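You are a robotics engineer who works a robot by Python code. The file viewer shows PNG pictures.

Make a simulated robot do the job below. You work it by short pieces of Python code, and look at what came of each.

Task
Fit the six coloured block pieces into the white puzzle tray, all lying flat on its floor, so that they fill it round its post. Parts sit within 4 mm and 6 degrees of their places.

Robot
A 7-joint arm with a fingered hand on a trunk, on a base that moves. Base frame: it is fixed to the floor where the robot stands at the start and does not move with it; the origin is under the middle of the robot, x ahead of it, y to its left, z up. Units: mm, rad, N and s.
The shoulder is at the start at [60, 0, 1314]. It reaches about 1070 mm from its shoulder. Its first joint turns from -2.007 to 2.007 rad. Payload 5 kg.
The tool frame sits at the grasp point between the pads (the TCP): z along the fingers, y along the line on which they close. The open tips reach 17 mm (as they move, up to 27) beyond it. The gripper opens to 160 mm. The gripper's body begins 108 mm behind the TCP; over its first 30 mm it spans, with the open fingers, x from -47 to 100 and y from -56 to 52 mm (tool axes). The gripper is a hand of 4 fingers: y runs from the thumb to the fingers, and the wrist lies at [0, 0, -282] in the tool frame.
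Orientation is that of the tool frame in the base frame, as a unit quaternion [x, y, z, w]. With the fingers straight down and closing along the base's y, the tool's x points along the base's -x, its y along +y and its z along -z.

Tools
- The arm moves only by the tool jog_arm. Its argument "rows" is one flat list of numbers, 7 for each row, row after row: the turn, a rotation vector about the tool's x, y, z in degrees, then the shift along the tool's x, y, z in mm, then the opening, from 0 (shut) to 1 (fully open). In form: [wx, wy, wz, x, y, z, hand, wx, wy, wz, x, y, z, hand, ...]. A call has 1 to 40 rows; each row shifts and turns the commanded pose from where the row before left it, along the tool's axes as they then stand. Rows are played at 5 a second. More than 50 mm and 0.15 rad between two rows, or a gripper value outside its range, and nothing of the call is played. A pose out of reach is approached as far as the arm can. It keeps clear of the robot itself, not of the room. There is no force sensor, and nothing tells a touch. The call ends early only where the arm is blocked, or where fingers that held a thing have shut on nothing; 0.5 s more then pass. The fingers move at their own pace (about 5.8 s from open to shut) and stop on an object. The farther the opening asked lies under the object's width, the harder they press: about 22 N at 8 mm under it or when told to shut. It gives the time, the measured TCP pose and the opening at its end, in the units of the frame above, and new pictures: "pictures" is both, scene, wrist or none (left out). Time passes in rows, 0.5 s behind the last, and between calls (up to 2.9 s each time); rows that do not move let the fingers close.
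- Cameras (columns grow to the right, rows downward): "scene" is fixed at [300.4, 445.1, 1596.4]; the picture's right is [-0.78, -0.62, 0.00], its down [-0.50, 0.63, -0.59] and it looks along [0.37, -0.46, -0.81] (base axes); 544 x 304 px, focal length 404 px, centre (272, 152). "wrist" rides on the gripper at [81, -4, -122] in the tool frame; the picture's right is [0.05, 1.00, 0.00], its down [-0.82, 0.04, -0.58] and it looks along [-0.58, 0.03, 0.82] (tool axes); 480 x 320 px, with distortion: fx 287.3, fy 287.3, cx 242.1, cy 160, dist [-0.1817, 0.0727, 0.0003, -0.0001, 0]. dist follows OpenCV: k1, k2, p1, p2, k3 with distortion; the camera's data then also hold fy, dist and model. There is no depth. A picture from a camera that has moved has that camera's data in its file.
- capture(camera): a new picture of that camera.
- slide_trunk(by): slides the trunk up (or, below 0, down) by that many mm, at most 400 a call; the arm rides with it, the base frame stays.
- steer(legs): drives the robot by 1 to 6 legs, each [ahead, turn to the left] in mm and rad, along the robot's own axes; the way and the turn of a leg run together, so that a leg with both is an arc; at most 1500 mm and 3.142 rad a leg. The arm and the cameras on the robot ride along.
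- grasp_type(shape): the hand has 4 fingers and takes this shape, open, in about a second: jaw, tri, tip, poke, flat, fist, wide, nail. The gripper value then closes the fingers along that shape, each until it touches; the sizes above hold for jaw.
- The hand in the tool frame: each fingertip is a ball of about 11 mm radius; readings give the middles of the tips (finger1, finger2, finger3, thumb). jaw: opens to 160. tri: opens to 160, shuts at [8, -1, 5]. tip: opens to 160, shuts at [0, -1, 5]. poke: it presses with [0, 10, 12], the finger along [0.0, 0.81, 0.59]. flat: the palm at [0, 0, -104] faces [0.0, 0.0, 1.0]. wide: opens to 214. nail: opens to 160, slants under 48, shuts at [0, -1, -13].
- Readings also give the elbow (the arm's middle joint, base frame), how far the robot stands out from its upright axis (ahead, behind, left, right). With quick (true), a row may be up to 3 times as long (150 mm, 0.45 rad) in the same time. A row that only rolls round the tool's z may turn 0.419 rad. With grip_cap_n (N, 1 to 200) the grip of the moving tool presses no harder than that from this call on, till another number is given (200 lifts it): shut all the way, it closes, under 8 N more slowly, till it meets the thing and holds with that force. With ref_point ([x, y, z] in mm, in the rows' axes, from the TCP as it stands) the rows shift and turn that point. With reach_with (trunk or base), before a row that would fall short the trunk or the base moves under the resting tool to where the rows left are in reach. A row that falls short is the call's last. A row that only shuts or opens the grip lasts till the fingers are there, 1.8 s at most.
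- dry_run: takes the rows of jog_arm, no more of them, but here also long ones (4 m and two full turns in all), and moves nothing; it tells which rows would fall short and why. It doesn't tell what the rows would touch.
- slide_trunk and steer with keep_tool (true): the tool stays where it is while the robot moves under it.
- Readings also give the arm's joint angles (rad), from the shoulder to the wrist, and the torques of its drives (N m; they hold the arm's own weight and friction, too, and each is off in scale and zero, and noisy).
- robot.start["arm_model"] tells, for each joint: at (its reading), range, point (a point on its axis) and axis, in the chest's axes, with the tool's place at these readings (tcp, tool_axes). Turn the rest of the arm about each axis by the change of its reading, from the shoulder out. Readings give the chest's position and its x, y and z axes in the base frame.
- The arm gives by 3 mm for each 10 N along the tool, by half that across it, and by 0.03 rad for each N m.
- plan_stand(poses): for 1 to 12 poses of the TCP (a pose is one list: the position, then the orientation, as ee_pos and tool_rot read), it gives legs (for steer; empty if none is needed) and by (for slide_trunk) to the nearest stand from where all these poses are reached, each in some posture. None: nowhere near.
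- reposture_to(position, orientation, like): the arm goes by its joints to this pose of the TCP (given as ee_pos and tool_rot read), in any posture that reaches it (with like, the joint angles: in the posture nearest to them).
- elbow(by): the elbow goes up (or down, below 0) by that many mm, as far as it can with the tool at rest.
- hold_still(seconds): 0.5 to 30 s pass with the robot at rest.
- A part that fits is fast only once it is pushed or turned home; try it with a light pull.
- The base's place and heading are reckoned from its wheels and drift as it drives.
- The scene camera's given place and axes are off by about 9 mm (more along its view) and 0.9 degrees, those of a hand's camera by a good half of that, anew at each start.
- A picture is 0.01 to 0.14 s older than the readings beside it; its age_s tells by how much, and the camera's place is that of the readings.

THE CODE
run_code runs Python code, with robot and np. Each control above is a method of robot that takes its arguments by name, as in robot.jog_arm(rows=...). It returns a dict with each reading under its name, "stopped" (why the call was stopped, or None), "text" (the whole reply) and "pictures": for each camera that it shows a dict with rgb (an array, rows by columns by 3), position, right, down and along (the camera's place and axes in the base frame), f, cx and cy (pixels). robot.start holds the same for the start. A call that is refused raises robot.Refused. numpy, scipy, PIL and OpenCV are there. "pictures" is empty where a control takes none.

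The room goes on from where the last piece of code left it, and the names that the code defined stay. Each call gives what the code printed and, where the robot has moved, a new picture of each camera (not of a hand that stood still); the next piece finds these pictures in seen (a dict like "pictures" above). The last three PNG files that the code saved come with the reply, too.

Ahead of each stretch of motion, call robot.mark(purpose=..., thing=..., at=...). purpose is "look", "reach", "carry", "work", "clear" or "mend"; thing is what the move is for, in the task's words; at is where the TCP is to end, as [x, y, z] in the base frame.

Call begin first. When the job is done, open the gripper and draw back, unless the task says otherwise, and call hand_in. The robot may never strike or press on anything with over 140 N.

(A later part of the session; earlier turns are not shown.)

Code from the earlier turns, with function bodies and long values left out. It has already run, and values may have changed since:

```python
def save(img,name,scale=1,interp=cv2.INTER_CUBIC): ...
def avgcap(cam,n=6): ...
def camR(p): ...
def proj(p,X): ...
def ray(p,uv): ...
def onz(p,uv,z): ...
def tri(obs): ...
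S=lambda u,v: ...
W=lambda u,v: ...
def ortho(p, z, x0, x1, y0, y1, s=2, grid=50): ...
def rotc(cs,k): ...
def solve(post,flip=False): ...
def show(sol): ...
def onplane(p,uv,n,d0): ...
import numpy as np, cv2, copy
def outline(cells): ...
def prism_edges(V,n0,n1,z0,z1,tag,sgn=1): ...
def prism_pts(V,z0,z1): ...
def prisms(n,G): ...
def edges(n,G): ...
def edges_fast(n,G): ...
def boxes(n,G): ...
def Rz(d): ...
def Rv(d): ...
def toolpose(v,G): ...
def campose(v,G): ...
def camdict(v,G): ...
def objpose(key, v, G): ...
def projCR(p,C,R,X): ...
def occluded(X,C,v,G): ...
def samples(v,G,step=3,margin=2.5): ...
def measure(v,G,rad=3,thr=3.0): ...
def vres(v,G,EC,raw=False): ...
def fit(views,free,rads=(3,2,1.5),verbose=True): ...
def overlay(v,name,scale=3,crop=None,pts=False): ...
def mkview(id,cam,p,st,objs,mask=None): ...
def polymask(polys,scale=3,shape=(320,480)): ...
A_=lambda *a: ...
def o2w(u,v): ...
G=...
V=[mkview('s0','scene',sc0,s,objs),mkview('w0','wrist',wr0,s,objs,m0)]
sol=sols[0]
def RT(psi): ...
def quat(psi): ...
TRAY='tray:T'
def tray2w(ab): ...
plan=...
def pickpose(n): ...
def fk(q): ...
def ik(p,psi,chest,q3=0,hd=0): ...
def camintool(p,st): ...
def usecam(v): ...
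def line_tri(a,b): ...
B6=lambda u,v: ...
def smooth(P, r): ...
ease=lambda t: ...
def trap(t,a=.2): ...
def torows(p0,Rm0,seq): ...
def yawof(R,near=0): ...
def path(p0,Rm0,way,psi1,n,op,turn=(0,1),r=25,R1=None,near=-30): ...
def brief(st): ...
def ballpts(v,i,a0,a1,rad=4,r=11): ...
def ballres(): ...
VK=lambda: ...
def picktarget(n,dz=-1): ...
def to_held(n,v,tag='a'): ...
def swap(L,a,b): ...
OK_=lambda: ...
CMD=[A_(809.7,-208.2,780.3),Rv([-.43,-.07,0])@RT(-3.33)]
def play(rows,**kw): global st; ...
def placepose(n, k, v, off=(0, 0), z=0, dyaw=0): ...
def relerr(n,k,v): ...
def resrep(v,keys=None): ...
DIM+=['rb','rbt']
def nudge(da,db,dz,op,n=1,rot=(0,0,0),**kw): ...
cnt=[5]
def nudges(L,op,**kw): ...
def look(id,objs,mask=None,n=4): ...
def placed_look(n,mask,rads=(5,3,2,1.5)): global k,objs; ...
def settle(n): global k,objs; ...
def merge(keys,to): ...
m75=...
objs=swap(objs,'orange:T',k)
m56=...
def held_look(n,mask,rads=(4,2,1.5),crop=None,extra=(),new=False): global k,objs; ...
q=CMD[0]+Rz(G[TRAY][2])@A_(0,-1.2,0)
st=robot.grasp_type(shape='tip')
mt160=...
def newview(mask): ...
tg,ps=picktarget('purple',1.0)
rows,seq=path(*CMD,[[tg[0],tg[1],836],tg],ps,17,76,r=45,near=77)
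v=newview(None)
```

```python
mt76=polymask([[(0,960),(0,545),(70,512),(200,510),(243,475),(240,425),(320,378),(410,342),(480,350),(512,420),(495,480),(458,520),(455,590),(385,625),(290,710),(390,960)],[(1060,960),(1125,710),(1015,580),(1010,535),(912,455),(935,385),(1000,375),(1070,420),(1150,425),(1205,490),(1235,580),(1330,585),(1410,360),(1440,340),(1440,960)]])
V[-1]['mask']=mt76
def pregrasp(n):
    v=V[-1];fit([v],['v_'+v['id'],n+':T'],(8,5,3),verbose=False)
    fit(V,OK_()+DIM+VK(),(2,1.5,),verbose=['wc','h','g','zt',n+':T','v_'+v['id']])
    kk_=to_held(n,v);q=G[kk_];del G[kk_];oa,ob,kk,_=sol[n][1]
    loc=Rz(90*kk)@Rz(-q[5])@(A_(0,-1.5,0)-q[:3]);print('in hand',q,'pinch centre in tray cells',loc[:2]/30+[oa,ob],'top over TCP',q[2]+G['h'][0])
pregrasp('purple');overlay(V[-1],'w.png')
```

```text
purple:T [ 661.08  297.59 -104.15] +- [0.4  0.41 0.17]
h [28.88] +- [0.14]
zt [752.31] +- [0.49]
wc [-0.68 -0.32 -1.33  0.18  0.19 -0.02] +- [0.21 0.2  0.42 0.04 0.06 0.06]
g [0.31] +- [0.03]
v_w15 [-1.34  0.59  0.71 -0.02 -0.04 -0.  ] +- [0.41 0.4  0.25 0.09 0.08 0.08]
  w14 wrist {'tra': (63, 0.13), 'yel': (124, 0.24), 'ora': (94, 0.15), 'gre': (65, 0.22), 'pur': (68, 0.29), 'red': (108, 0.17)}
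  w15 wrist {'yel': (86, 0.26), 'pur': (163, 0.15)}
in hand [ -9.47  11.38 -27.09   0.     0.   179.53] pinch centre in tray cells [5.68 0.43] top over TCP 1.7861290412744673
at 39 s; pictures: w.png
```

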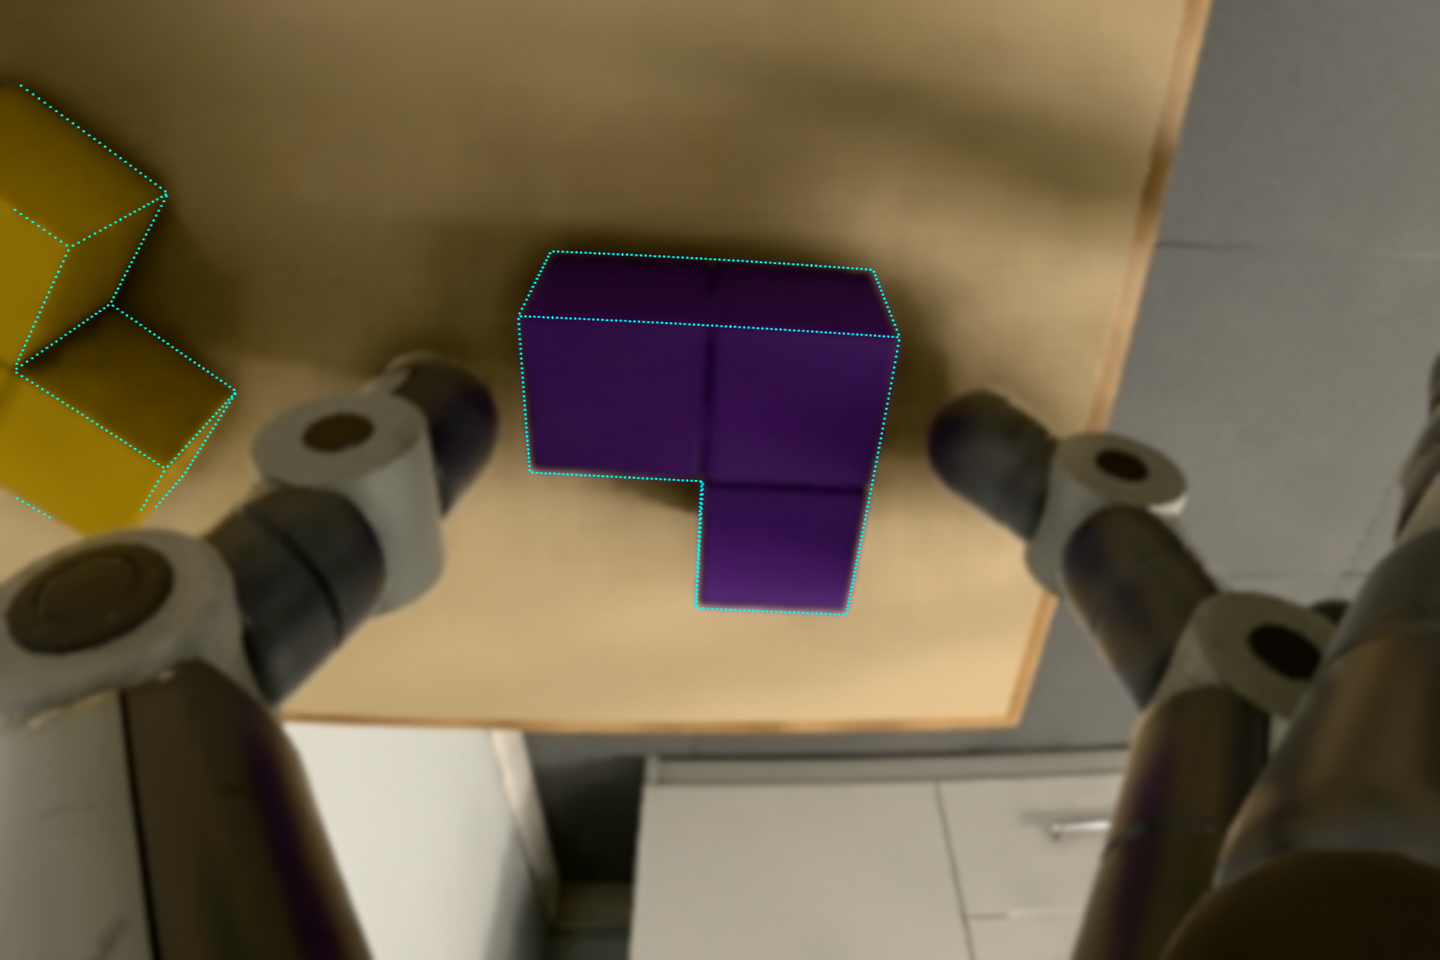

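```python
play([0,0,0,2.5,-1.5,0,70/160, 0,0,0,0,0,0,51/160])
assert 50<st['opening']<62
mt56=polymask([[(0,960),(0,590),(70,515),(230,508),(295,478),(293,420),(375,378),(460,340),(520,348),(530,500),(510,590),(440,625),(330,710),(400,960)],[(1030,960),(1085,710),(975,580),(970,535),(900,485),(915,375),(960,370),(1030,415),(1110,418),(1165,485),(1200,575),(1330,580),(1410,360),(1440,340),(1440,960)]])
k=to_held('purple',V[-1]);G[k][0]+=2;G[k][1]=13.3;objs=swap(objs,'purple:T',k)
v=newview(mt56);fit([v],[k,'v_'+v['id']],(6,3,1.5));overlay(v,'w.png')
tp,tR=placepose('purple',k,v,off=(-1,1),z=G['H'][0]+7);print(tp,yawof(tR))
rows,seq=path(*CMD,[CMD[0]+[0,0,62],[tp[0],tp[1],840],tp],yawof(tR),21,51,turn=(.15,.92),r=30)
print(robot.dry_run(rows=rows)['text'])
```

```text
{'stopped': None, 'time_s': 40.9, 'ee_pos': [676.6, 296.6, 780.0], 'opening': 55.0, 'fingertips': [[30.3, 108.0, -1.9], [-0.4, 36.8, 6.3], [-29.7, 108.7, -3.5], [-0.2, -40.2, 3.9]], 'joint angles': [-0.278, 0.955, 0.393, 1.758, -0.803, 0.648, -2.004], 'joint torques': [-1.82, -28.61, 4.42, -7.22, -0.22, 0.18, -0.38], 'chest position': [160.5, 0.1, 1184.4]}
CMD [676.99 298.56 782.11] [-0.    0.   76.26]
wrist noise 1.5570194670824518
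tcp by cam [678.44 299.33 779.65] [-0.16 -0.19 76.22] fk [676.08 298.66 779.67] [-0.13  0.09 76.43]
purple:H:a [ -5.43  13.   -27.1   -0.24   0.18 179.61] +- [0.18 0.2  0.28 0.58 0.43 0.23]
v_w16 [-0.65  1.22 -0.48  0.01  0.03  0.03] +- [0.34 0.23 0.38 0.1  0.1  0.09]
  w16 wrist {'yel': (83, 0.26), 'pur': (160, 0.19)}
[729.17 -89.   810.57] 77.34706150630973
rows 21 max turn 0.1 max step 34.4
every row is in reach
fingertips at the last pose, as now bent (base frame): [[617.0, -94.0, 810.0], [693.0, -81.0, 802.0], [630.0, -36.0, 811.0], [768.0, -98.0, 805.0]]
at 41 s; pictures: scene, wrist, w.png
```

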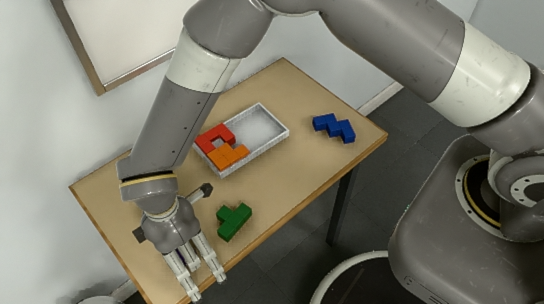

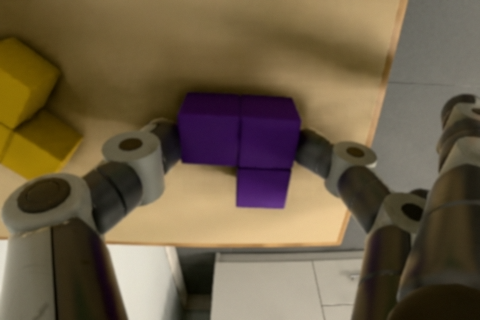

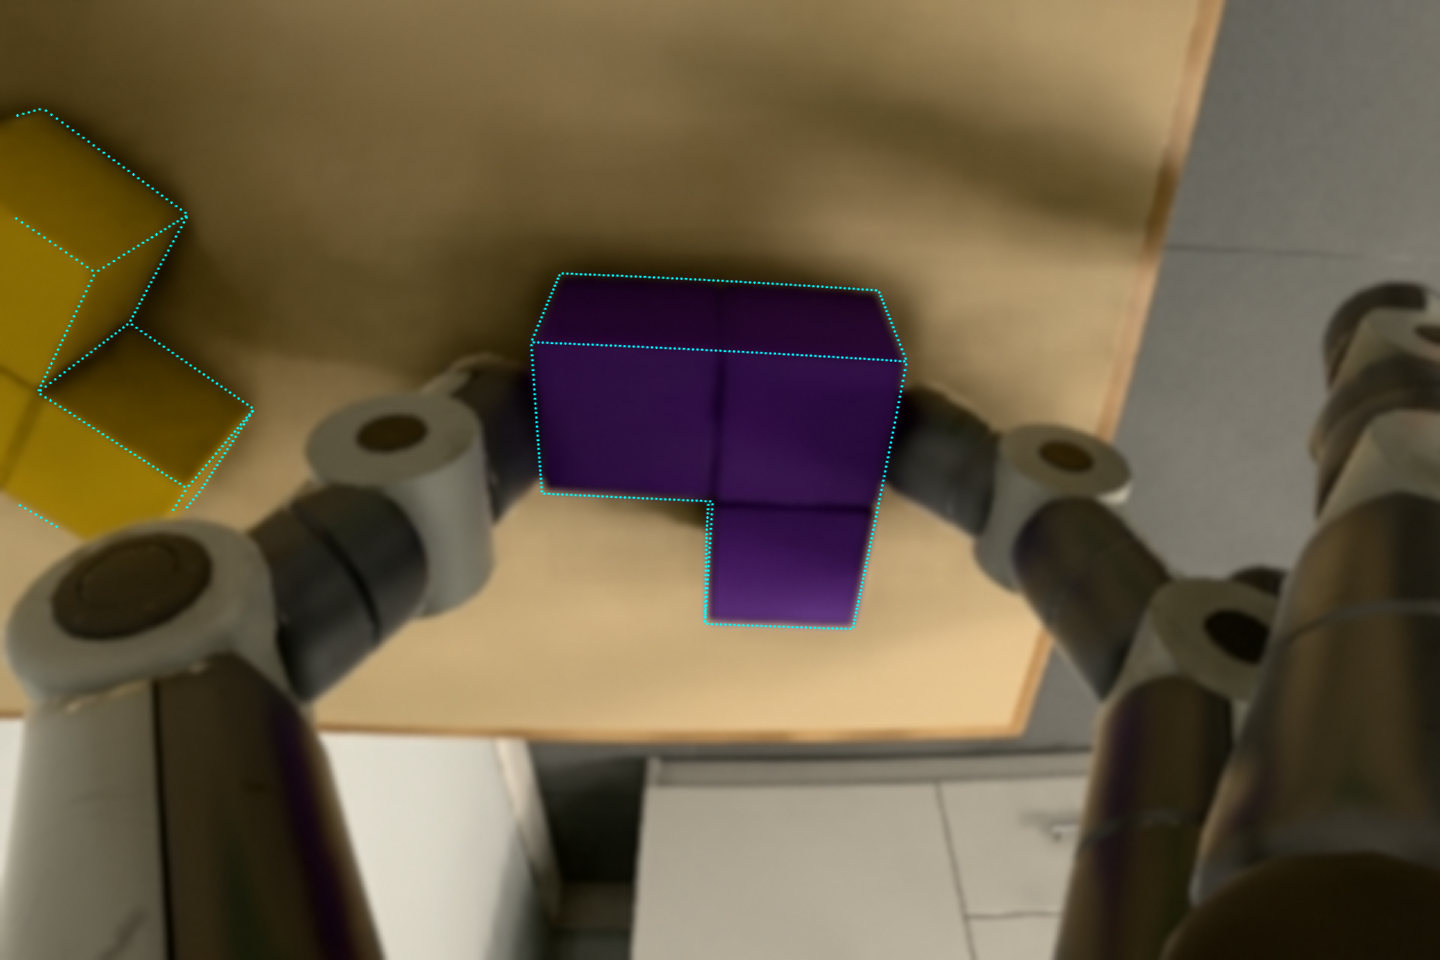

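```python
mt56=polymask([[(0,960),(0,590),(70,515),(230,508),(295,478),(293,420),(375,378),(460,340),(520,348),(530,500),(510,590),(440,625),(330,710),(400,960)],[(1035,960),(1085,710),(965,580),(965,535),(900,485),(920,375),(960,370),(1030,412),(1110,415),(1150,485),(1185,560),(1265,550),(1295,440),(1315,300),(1380,265),(1440,275),(1440,960)]])
tp,tR=placepose('purple',k,v,off=(-1.5,2.5),z=G['H'][0]+8)
rows,seq=path(*CMD,[CMD[0]+[0,0,62],[tp[0],tp[1],840],tp],yawof(tR),21,51,turn=(.15,.92),r=30)
robot.mark(purpose='carry',thing='purple block piece',at=[728.,-90.,798.])
play(rows)
held_look('purple',mt56,(7,4,2,1.5),new=True)
```

```text
rows 21 max turn 0.1 max step 34.4
{'stopped': None, 'time_s': 45.6, 'ee_pos': [730.9, -87.6, 809.9], 'opening': 55.0, 'fingertips': [[29.9, 95.0, 5.0], [-0.4, 36.8, 6.3], [-29.9, 94.6, 3.8], [-0.2, -40.2, 3.9]], 'joint angles': [0.517, 0.859, 0.433, 1.874, -0.82, 0.644, -2.733], 'joint torques': [-2.12, -27.78, 3.66, -7.12, -0.14, 0.1, -0.27], 'chest position': [160.5, -0.0, 1184.4]}
CMD [730.74 -88.85 811.57] [-0.    0.   77.35]
wrist noise 1.197987594015371
tcp by cam [731.59 -88.07 809.69] [ 0.01  0.08 77.27] fk [730.23 -88.43 810.29] [ 0.02  0.2  77.1 ]
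purple:H:w17 [ -5.96  12.03 -26.48  -2.75  -1.42 178.72] +- [0.16 0.29 0.25 0.75 0.49 0.25]
v_w17 [-0.83 -0.9  -0.02  0.14 -0.05  0.05] +- [0.11 0.07 0.17 0.05 0.07 0.04]
  w17 wrist {'tra': (264, 0.43), 'ora': (55, 0.33), 'gre': (18, 0.12), 'pur': (133, 0.24), 'red': (91, 0.4)}
change in hand [-0.53 -0.98  0.61 -2.51 -1.61 -0.89]
purple in tray: da,db,z [-0.68  2.97 31.14] rot [ 2.73  1.47 -0.95]
tcp [730.08 -88.93 809.94]
at 46 s; pictures: scene, wrist, w.png
```

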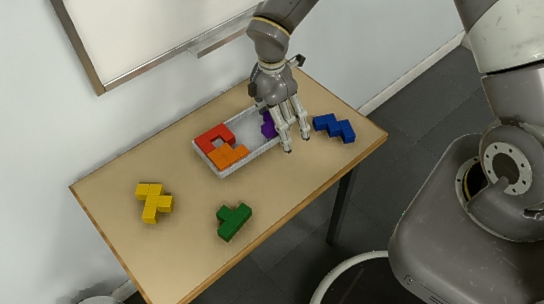

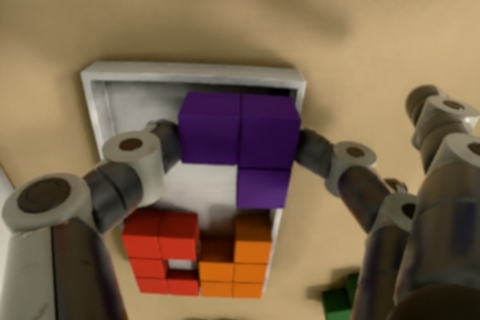

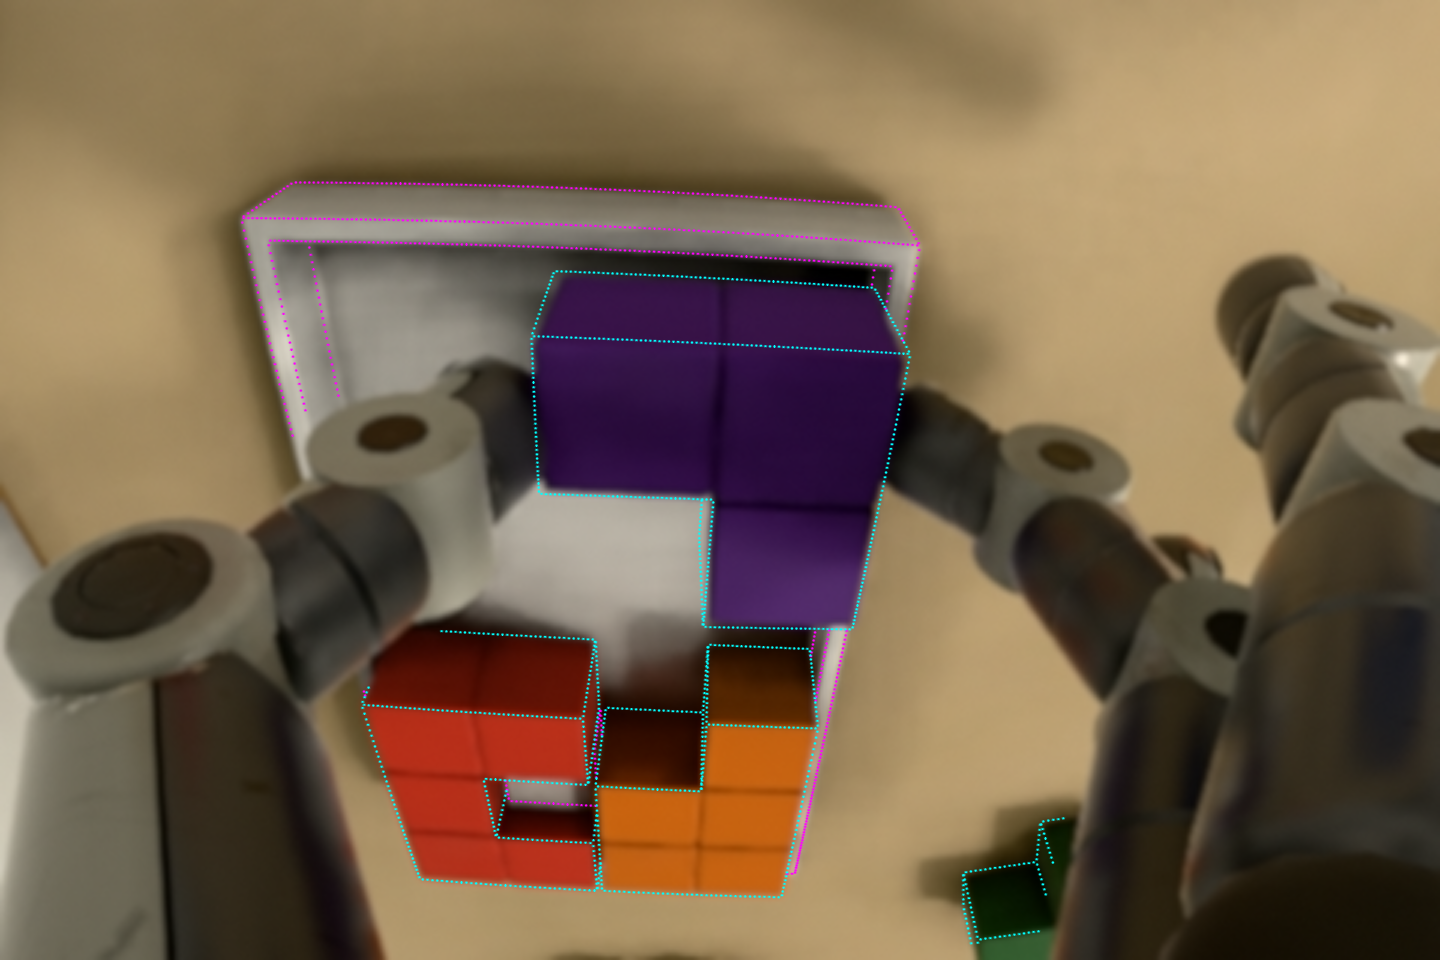

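```python
mt56=polymask([[(0,960),(0,590),(70,515),(230,508),(295,478),(293,420),(375,378),(460,340),(520,348),(530,500),(510,590),(440,625),(330,710),(400,960)],[(1035,960),(1085,710),(965,580),(965,535),(900,485),(920,375),(960,370),(1030,412),(1110,415),(1150,485),(1160,525),(1250,530),(1220,420),(1200,300),(1260,238),(1440,275),(1440,960)]])
V[-1]['mask']=mt56
merge([k],'purple:H:a');objs=swap(objs,k,'purple:H:a');k='purple:H:a'
fit(V,OK_()+DIM+VK(),(3,2,1.5),verbose=DIM+['tray:T',k,'orange:F','red:F','v_w17'])
relerr('purple',k,V[-1]);resrep(V[-1],['tray','purple']);resrep(V[-2],['purple']);overlay(V[-1],'w.png',5,(70,50,320,310),pts=True)
save(np.hstack([V[-2]['p']['rgb'][80:220,165:310],V[-1]['p']['rgb'][80:220,165:310]])*1.6,'cmp.png',5)
```

```text
tray:T [ 778.09  -14.63 -103.08] +- [0.2  0.2  0.07]
red:F [-60.06  45.76 270.16] +- [0.11 0.07 0.07]
orange:F [-60.01 -45.39 179.76] +- [0.14 0.1  0.14]
purple:H:a [ -5.56  13.03 -27.    -0.37   0.06 179.51] +- [0.23 0.2  0.47 0.46 0.35 0.18]
c [29.93] +- [0.02]
h [28.9] +- [0.13]
H [24.18] +- [0.17]
t [4.59] +- [0.08]
pH [25.32] +- [0.4]
zt [752.53] +- [0.48]
sc [ 2.47  3.    6.22 -0.06 -0.06  0.67] +- [2.41 2.01 2.06 0.13 0.14 0.08]
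wc [-0.58 -0.24 -1.35  0.15  0.18 -0.02] +- [0.2  0.19 0.41 0.04 0.05 0.05]
g [0.32] +- [0.03]
e [1.05] +- [0.08]
pg [1.57] +- [0.18]
fl [6.89] +- [0.15]
br [11.03] +- [0.16]
rb [1.29] +- [0.15]
rbt [0.18] +- [0.21]
v_w17 [-0.66 -0.59 -0.13  0.08 -0.03  0.04] +- [0.26 0.27 0.26 0.06 0.08 0.05]
  w16 wrist {'yel': (81, 0.24), 'pur': (160, 0.2)}
  w17 wrist {'tra': (265, 0.38), 'ora': (53, 0.24), 'gre': (16, 0.23), 'pur': (134, 0.33), 'red': (89, 0.21)}
purple in tray: da,db,z [-1.22  2.03 30.3 ] rot [ 0.37 -0.12 -0.14]
tray:T [(0, 'outtop', 42, -0.33), (3, 'outtop', 48, -0.83), (4, 'outbot', 62, 0.56), (5, 'outver', 3, 0.24), (6, 'outtop', 15, -0.31), (8, 'outver', 4, -0.14), (9, 'outtop', 1, -1.1), (12, 'intop', 7, 0.12), (15, 'intop', 64, 0.01), (18, 'intop', 11, 0.4), (30, 'posttop', 1, -0.32), (33, 'posttop', 7, -0.04)]
purple:H:a [(0, 'ptop', 28, -0.06), (3, 'ptop', 21, -0.02), (4, 'pbot', 33, -0.56), (5, 'pver', 3, -0.21), (6, 'ptop', 10, 0.43), (8, 'pver', 7, 0.42), (9, 'ptop', 17, 0.05), (15, 'ptop', 15, -0.76)]
purple:H:a [(0, 'ptop', 28, -0.01), (3, 'ptop', 40, 0.09), (4, 'pbot', 33, 0.17), (5, 'pver', 7, -0.39), (6, 'ptop', 13, 0.43), (8, 'pver', 7, -0.12), (9, 'ptop', 17, -0.24), (15, 'ptop', 15, -0.07)]
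at 46 s; pictures: w.png, cmp.png
```

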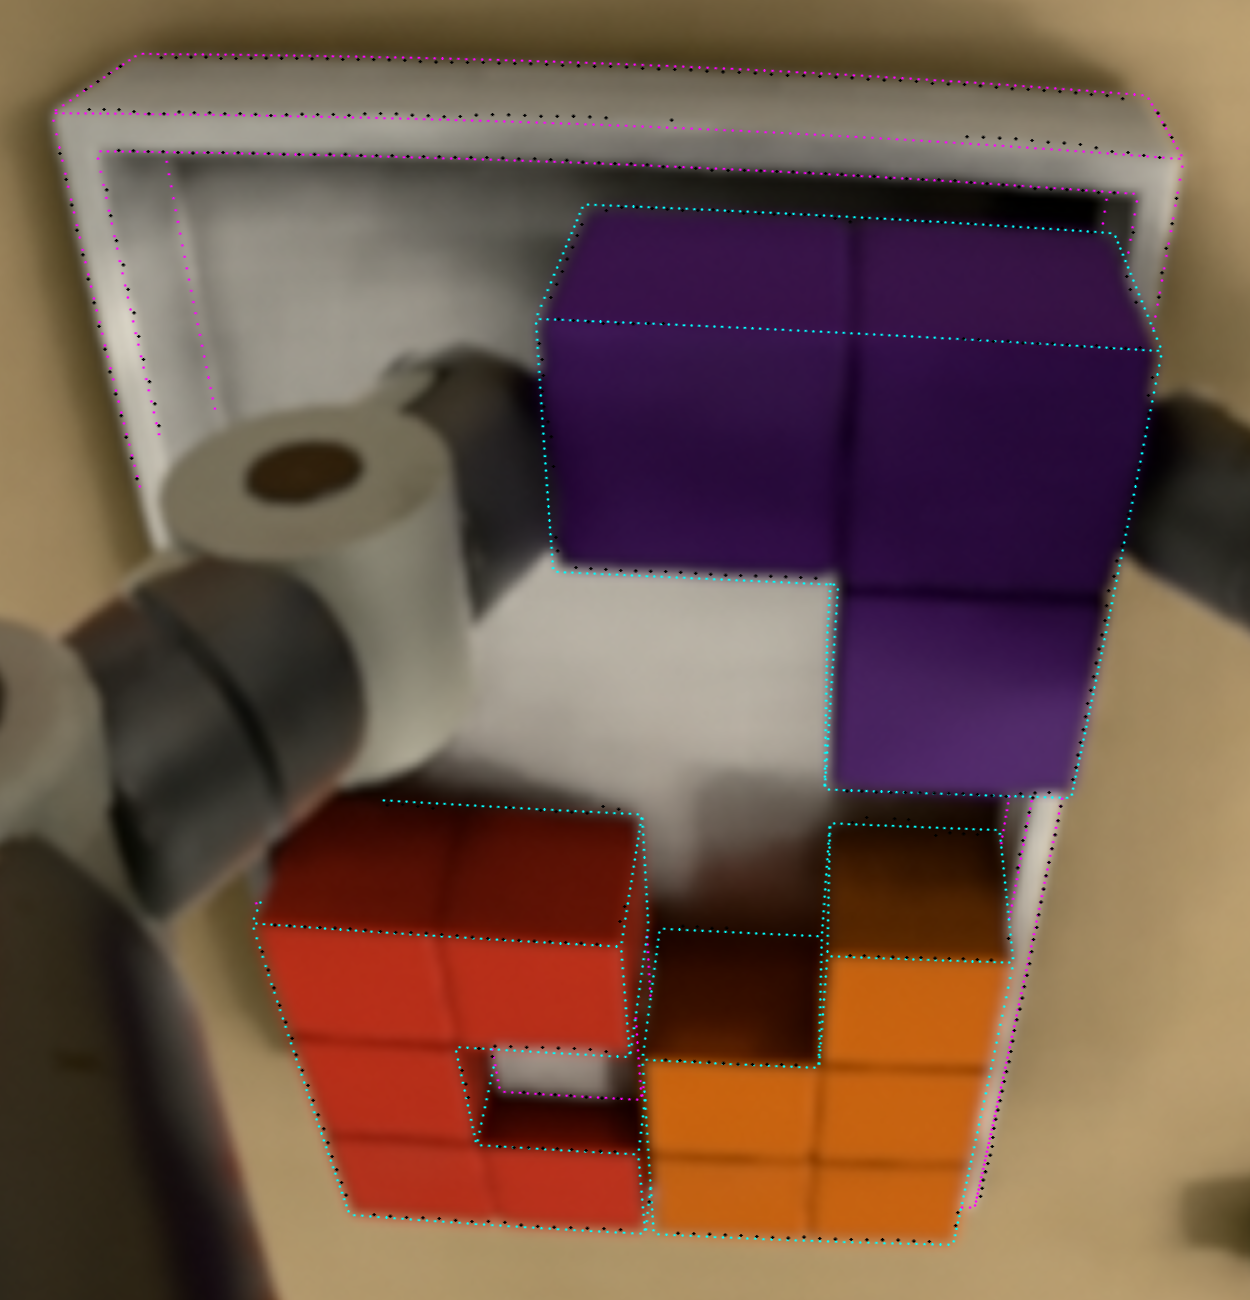

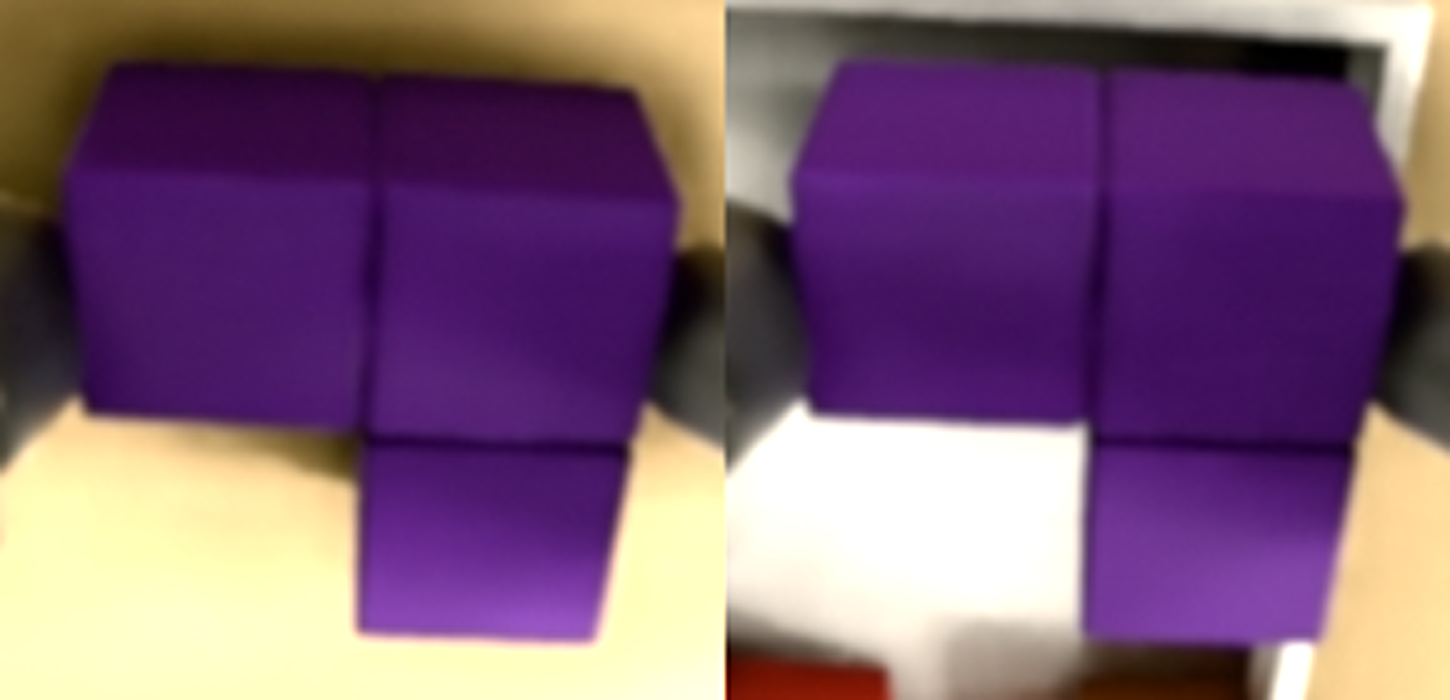

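```python
def held_look(n,mask,rads=(4,2,1.5),crop=None,extra=(),new=False):
    global k,objs
    cnt[0]+=1;id='w%d'%cnt[0];old=G[k].copy();prev=V[-1]
    k2=n+':H:'+id;G[k2]=old.copy()
    v=look(id,swap(objs,k,k2),mask);G['v_'+id][:3]=G['v_'+prev['id']][:3]
    fit([v],[k2,'v_'+id]+list(extra),rads);print('change in hand',G[k2]-old);r=relerr(n,k2,v)
    if new: objs=swap(objs,k,k2);k=k2
    else:
        v['objs']=list(objs);v['m'][k]=v['m'].pop(k2);v['alt']=G.pop(k2);print('with the old grip, residual',np.median(np.abs(vres(v,G,{},True)[k])).round(2));r=relerr(n,k,v)
    print('tcp',toolpose(v,G)[0]);overlay(v,'w.png',3 if crop is None else 5,crop);return r
nudges([(.3,-.5,-3),(.5,-.7,-5.5),(.6,-.8,-3.7),(.6,-.8,-1.0)],51)
held_look('purple',mt56,crop=(60,50,330,320))
```

```text
{'stopped': None, 'time_s': 46.6, 'ee_pos': [727.8, -89.4, 795.5], 'opening': 55.0, 'fingertips': [[29.9, 95.0, 5.0], [-0.4, 36.8, 6.3], [-29.9, 94.6, 3.8], [-0.2, -40.2, 3.9]], 'joint angles': [0.508, 0.883, 0.415, 1.874, -0.831, 0.613, -2.712], 'joint torques': [-1.83, -26.43, 3.71, -6.31, -0.13, 0.34, -0.26], 'chest position': [160.6, -0.1, 1184.4]}
CMD [727.56 -90.17 798.37] [-0.    0.   77.35]
wrist noise 3.2599572444602005
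tcp by cam [727.1  -89.44 795.12] [-0.08 -0.02 77.13] fk [727.5  -89.86 796.16] [-0.01  0.2  77.19]
purple:H:w18 [ -5.43  12.81 -26.87  -0.67  -0.44 179.15] +- [0.29 0.29 0.36 0.78 0.55 0.27]
v_w18 [-0.41 -0.31  0.53  0.03 -0.01 -0.01] +- [0.11 0.07 0.15 0.04 0.07 0.05]
  w18 wrist {'tra': (276, 0.33), 'ora': (49, 0.29), 'gre': (7, 0.04), 'pur': (108, 0.23), 'red': (82, 0.26)}
change in hand [ 0.14 -0.22  0.13 -0.31 -0.51 -0.36]
purple in tray: da,db,z [ 0.58 -0.56 16.72] rot [ 0.7   0.37 -0.56]
with the old grip, residual 0.26
purple in tray: da,db,z [ 0.72 -0.78 16.6 ] rot [ 0.4  -0.14 -0.2 ]
tcp [727.06 -89.88 796.13]
at 47 s; pictures: scene, wrist, w.png
```

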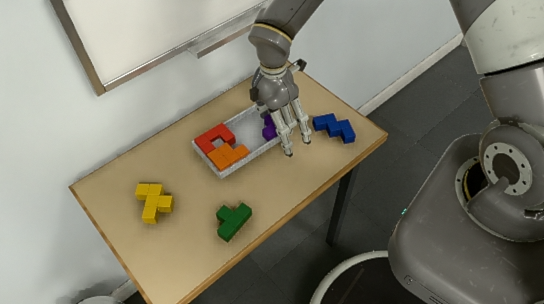

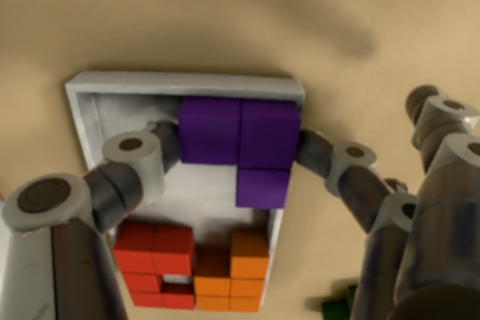

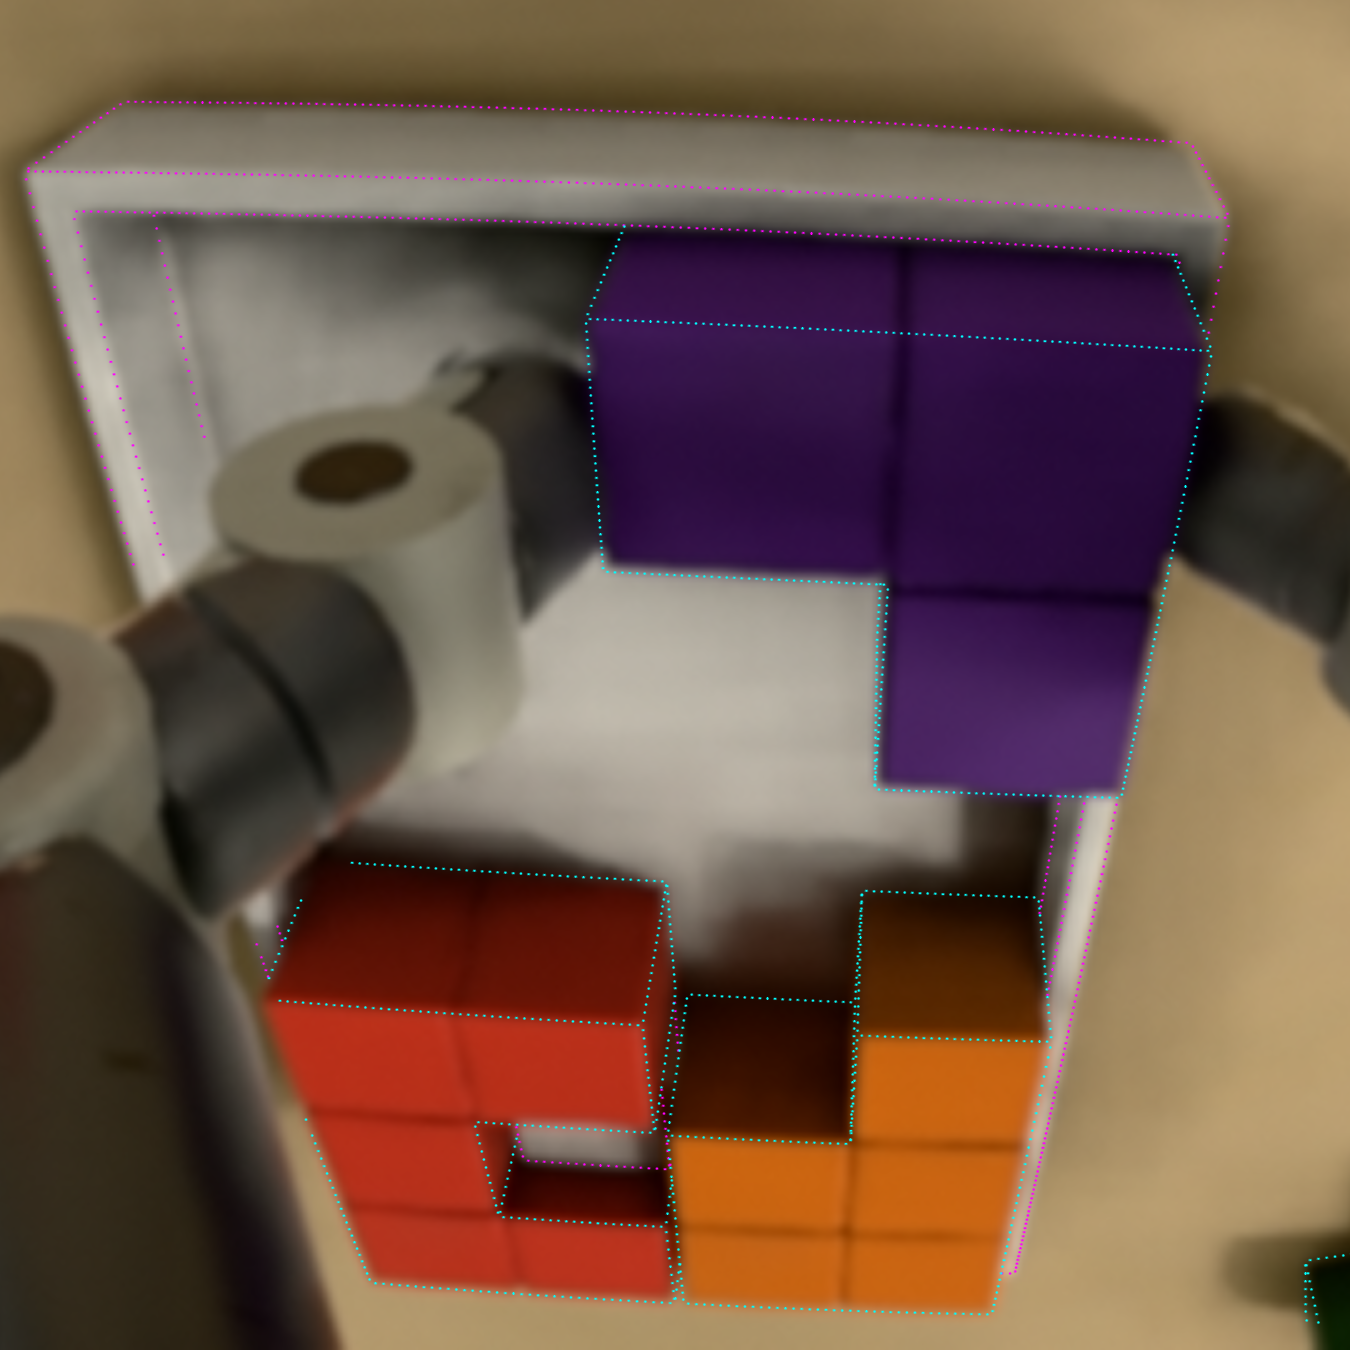

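```python
robot.mark(purpose='clear',thing='purple block piece',at=[727,-90,797])
play([0,0,0,0,0,0,68/160])
placed_look('purple',mt56|mt76)
```

```text
{'stopped': None, 'time_s': 48.1, 'ee_pos': [727.6, -89.2, 795.6], 'opening': 66.6, 'fingertips': [[29.7, 124.3, -14.0], [-0.8, 43.7, 5.1], [-29.3, 120.1, -10.2], [0.4, -46.3, 4.1]], 'joint angles': [0.508, 0.883, 0.415, 1.874, -0.831, 0.613, -2.712], 'joint torques': [-1.06, -26.89, 4.16, -6.18, -0.21, 0.12, -0.26], 'chest position': [160.5, -0.1, 1184.4]}
CMD [727.56 -90.17 798.37] [-0.    0.   77.35]
wrist noise 4.1515475488546105
tcp by cam [726.78 -89.25 795.3 ] [-0.05 -0.   77.17] fk [727.4  -89.86 796.16] [-0.01  0.2  77.19]
purple:X:w19 [ 90.88 -46.3    7.37  -1.37  -0.53   0.07] +- [0.63 0.41 0.87 1.06 0.89 0.49]
v_w19 [-0.5  -0.3   0.22  0.02 -0.01 -0.01] +- [0.09 0.07 0.15 0.04 0.07 0.04]
  w19 wrist {'tra': (301, 0.31), 'ora': (50, 0.25), 'gre': (7, 0.09), 'pur': (88, 0.27), 'red': (85, 0.23)}
purple in tray: da,db,z [ 1.09 -1.4   7.37] rot [-1.37 -0.52  0.07]
at 48 s; pictures: scene, wrist, w.png
```

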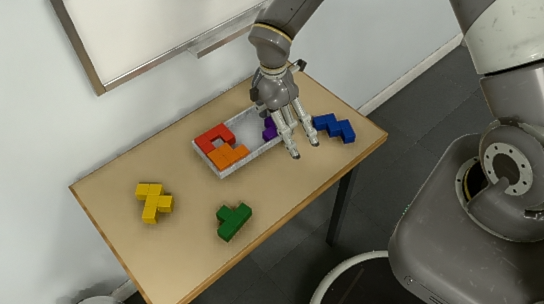

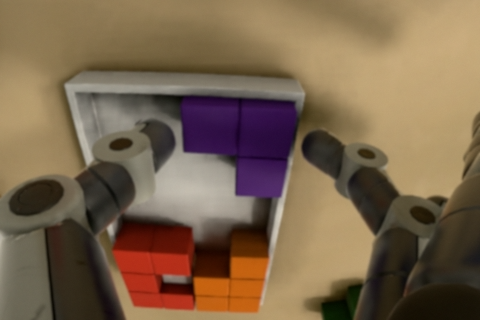

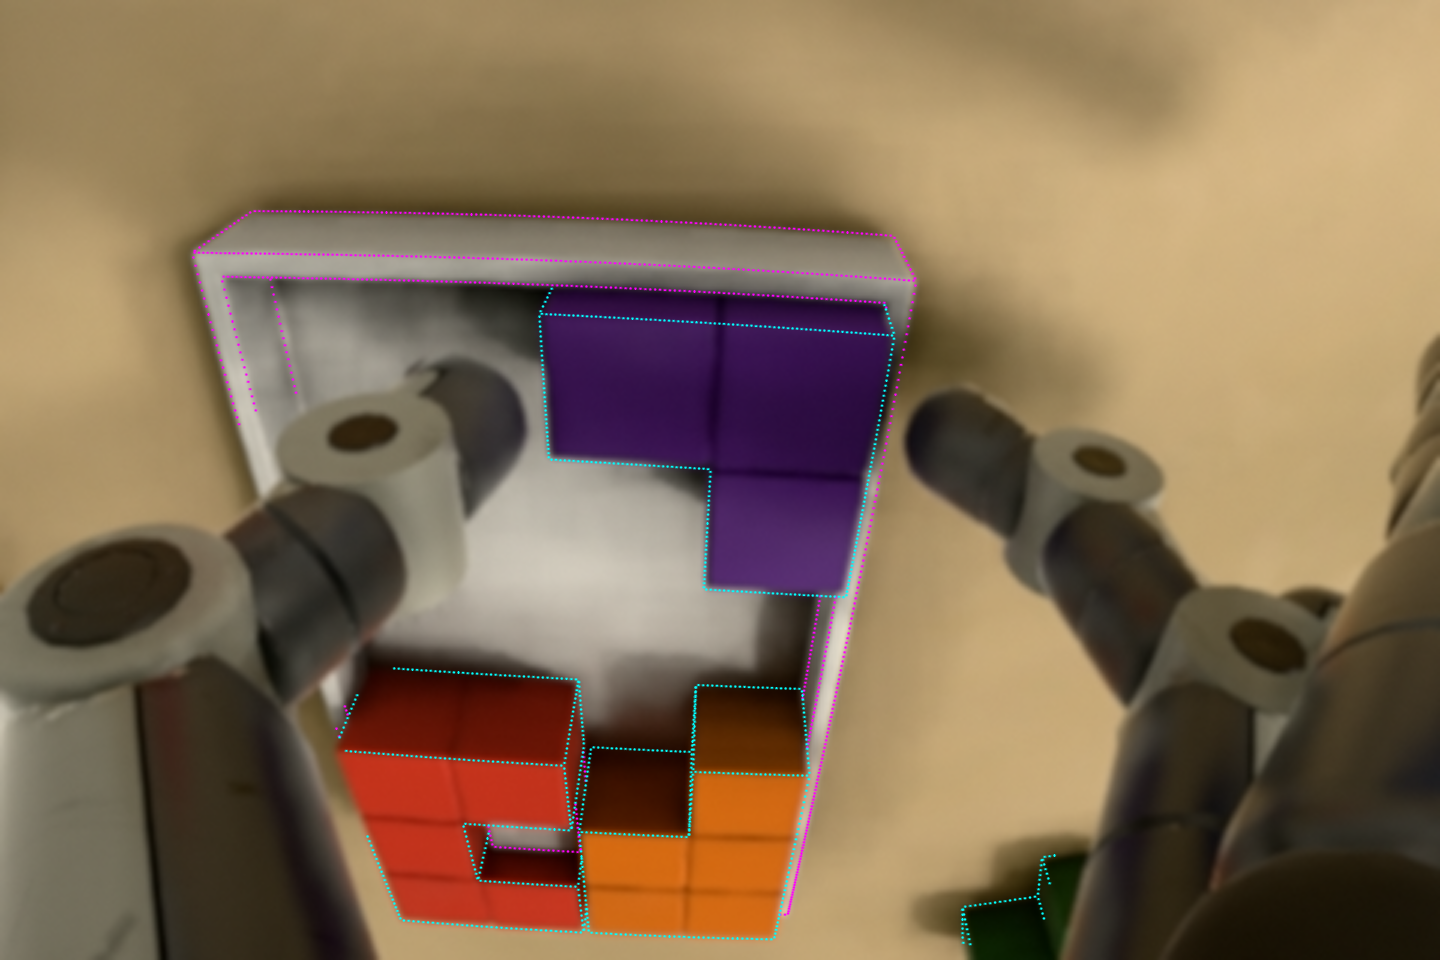

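```python
settle('purple')
fit(V[-1:],['purple:F'],(2,1.5))
tg,ps=picktarget('yellow',2.0);tg+=A_(.3,-1.5,0);print(tg,ps)
rows,seq=path(*CMD,[CMD[0]+[0,0,42],[tg[0],tg[1],838],tg],ps,19,lambda t:68 if t<.2 else 106,turn=(.2,.8),r=30,near=77)
print(robot.dry_run(rows=rows)['text'])
robot.mark(purpose='reach',thing='yellow block piece',at=[float(x) for x in tg])
play(rows)
v=newview(None);overlay(v,'w.png')
```

```text
purple:F [ 90.59 -45.84  -0.49] +- [0.14 0.09 0.3 ]
  w19 wrist {'tra': (301, 0.31), 'ora': (50, 0.25), 'gre': (7, 0.08), 'pur': (82, 0.25), 'red': (85, 0.23)}
[813.12 258.69 783.44] 35.588644458460635
rows 19 max turn 4.6 max step 35.8
every row is in reach
fingertips at the last pose, as now bent (base frame): [[717.0, 342.0, 795.0], [788.0, 295.0, 775.0], [768.0, 374.0, 791.0], [840.0, 222.0, 777.0]]
{'stopped': None, 'time_s': 52.2, 'ee_pos': [813.8, 260.2, 778.7], 'opening': 102.4, 'fingertips': [[29.5, 124.6, -14.8], [0.4, 63.4, 6.3], [-29.6, 125.3, -14.8], [-0.2, -65.2, 4.2]], 'joint angles': [-0.222, 1.105, 0.311, 1.349, -0.639, 0.876, -1.752], 'joint torques': [-1.86, -34.02, 3.18, -9.12, -0.09, 0.11, -0.25], 'chest position': [160.6, 0.2, 1184.2]}
CMD [813.12 258.69 783.44] [-0.    0.   35.59]
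wrist noise 5.631411718838049
tcp by cam [813.77 262.24 779.85] [ 0.09 -0.03 35.38] fk [812.32 260.36 779.9 ] [ 0.13  0.08 35.4 ]
at 52 s; pictures: scene, wrist, w.png
```

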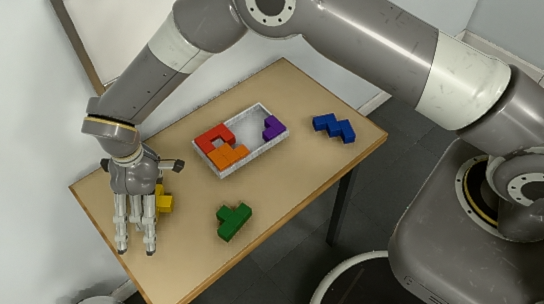

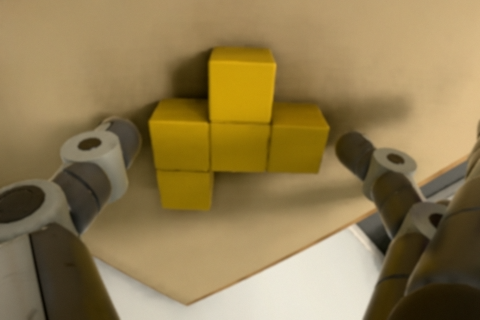

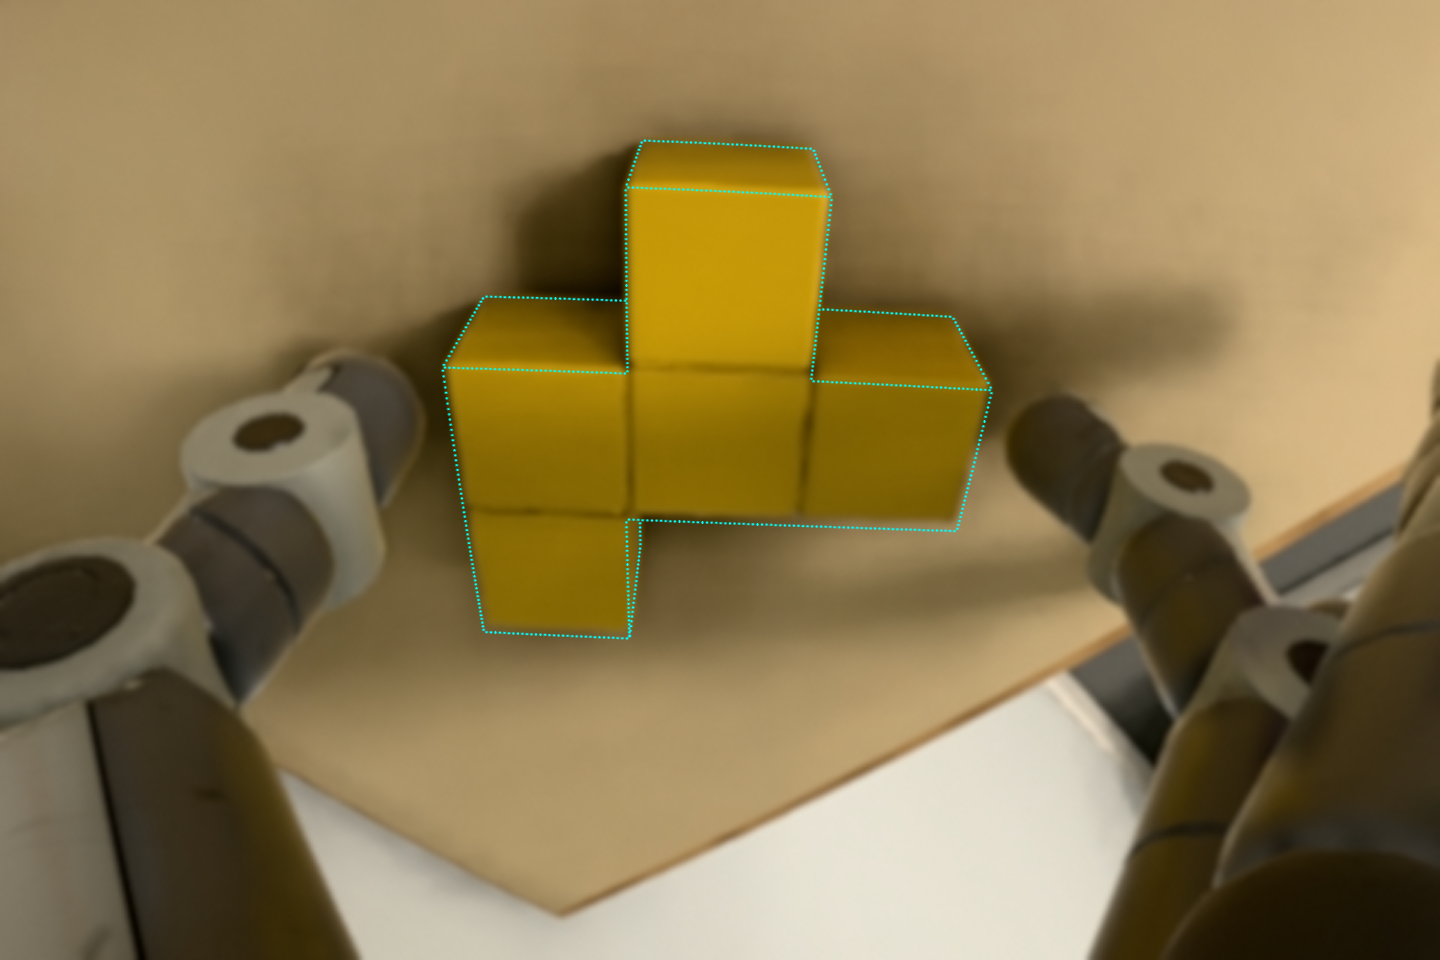

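```python
mt106=polymask([[(0,960),(0,540),(130,525),(170,490),(168,430),(250,378),(335,340),(405,348),(436,420),(420,480),(395,520),(395,585),(335,625),(262,710),(375,960)],[(1075,960),(1155,720),(1075,590),(1070,540),(992,455),(1015,390),(1080,380),(1140,432),(1215,435),(1265,500),(1290,590),(1345,585),(1415,360),(1440,340),(1440,960)]])
V[-1]['mask']=mt106
pregrasp('yellow')
k=to_held('yellow',V[-1]);assert abs(G[k][0])<2.5
play([0,0,0,0,0,0,81/160]);assert 82<st['opening']<92
mt86=polymask([[(0,960),(0,540),(160,515),(215,485),(212,425),(295,378),(380,340),(432,345),(455,490),(440,520),(440,585),(375,625),(285,710),(385,960)],[(1045,960),(1125,720),(1035,590),(1030,540),(978,490),(1005,380),(1045,378),(1105,428),(1180,430),(1215,470),(1200,300),(1260,238),(1440,275),(1440,960)]])
objs=swap(objs,'yellow:T',k)
v=newview(mt86);fit([v],[k],(5,3,1.5));overlay(v,'w.png')
tp,tR=placepose('yellow',k,v,off=(.4,0),z=G['fl'][0]+G['h'][0]+10);print(tp,yawof(tR,-100))
rows,seq=path(*CMD,[CMD[0]+[0,0,60],[tp[0],tp[1],845],tp],yawof(tR,-100),25,81,turn=(.1,.93),r=30)
print(robot.dry_run(rows=rows)['text'])
```

```text
yellow:T [813.4  259.14 -54.23] +- [0.31 0.32 0.11]
h [28.76] +- [0.12]
zt [752.59] +- [0.46]
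wc [-0.6  -0.24 -1.46  0.18  0.19 -0.03] +- [0.18 0.18 0.41 0.04 0.05 0.05]
g [0.31] +- [0.03]
v_w20 [ 0.4   0.25  0.74  0.02  0.   -0.05] +- [0.32 0.3  0.22 0.09 0.09 0.09]
  w19 wrist {'tra': (304, 0.29), 'ora': (50, 0.2), 'gre': (7, 0.14), 'pur': (82, 0.25), 'red': (87, 0.14)}
  w20 wrist {'yel': (253, 0.2)}
in hand [ -1.41  -1.56 -27.63   0.     0.   -89.53] pinch centre in tray cells [3.05 1.  ] top over TCP 1.130450938434553
{'stopped': None, 'time_s': 53.5, 'ee_pos': [813.8, 259.8, 779.0], 'opening': 83.4, 'fingertips': [[29.6, 112.5, -5.0], [-0.3, 49.0, 5.8], [-30.0, 110.8, -4.6], [0.1, -56.9, 4.5]], 'joint angles': [-0.222, 1.103, 0.309, 1.349, -0.639, 0.876, -1.752], 'joint torques': [-1.52, -33.3, 3.87, -9.51, -0.02, 0.1, -0.31], 'chest position': [160.6, 0.1, 1184.2]}
CMD [813.12 258.69 783.44] [-0.    0.   35.59]
wrist noise 2.571609174440514
tcp by cam [813.72 261.92 780.07] [ 0.05 -0.04 35.39] fk [813.53 259.13 780.94] [-0.01  0.01 35.34]
yellow:H:a [ -0.84  -4.44 -26.75  -0.08   0.12 -89.49] +- [0.11 0.08 0.13 0.18 0.26 0.08]
  w21 wrist {'yel': (241, 0.2)}
[767.59 -13.34 824.81] -103.55822174219935
rows 25 max turn 8.4 max step 21.1
every row is in reach
fingertips at the last pose, as now bent (base frame): [[884.0, -10.0, 828.0], [816.0, -25.0, 817.0], [869.0, -68.0, 828.0], [712.0, 0.0, 818.0]]
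at 54 s; pictures: scene, wrist, w.png
```

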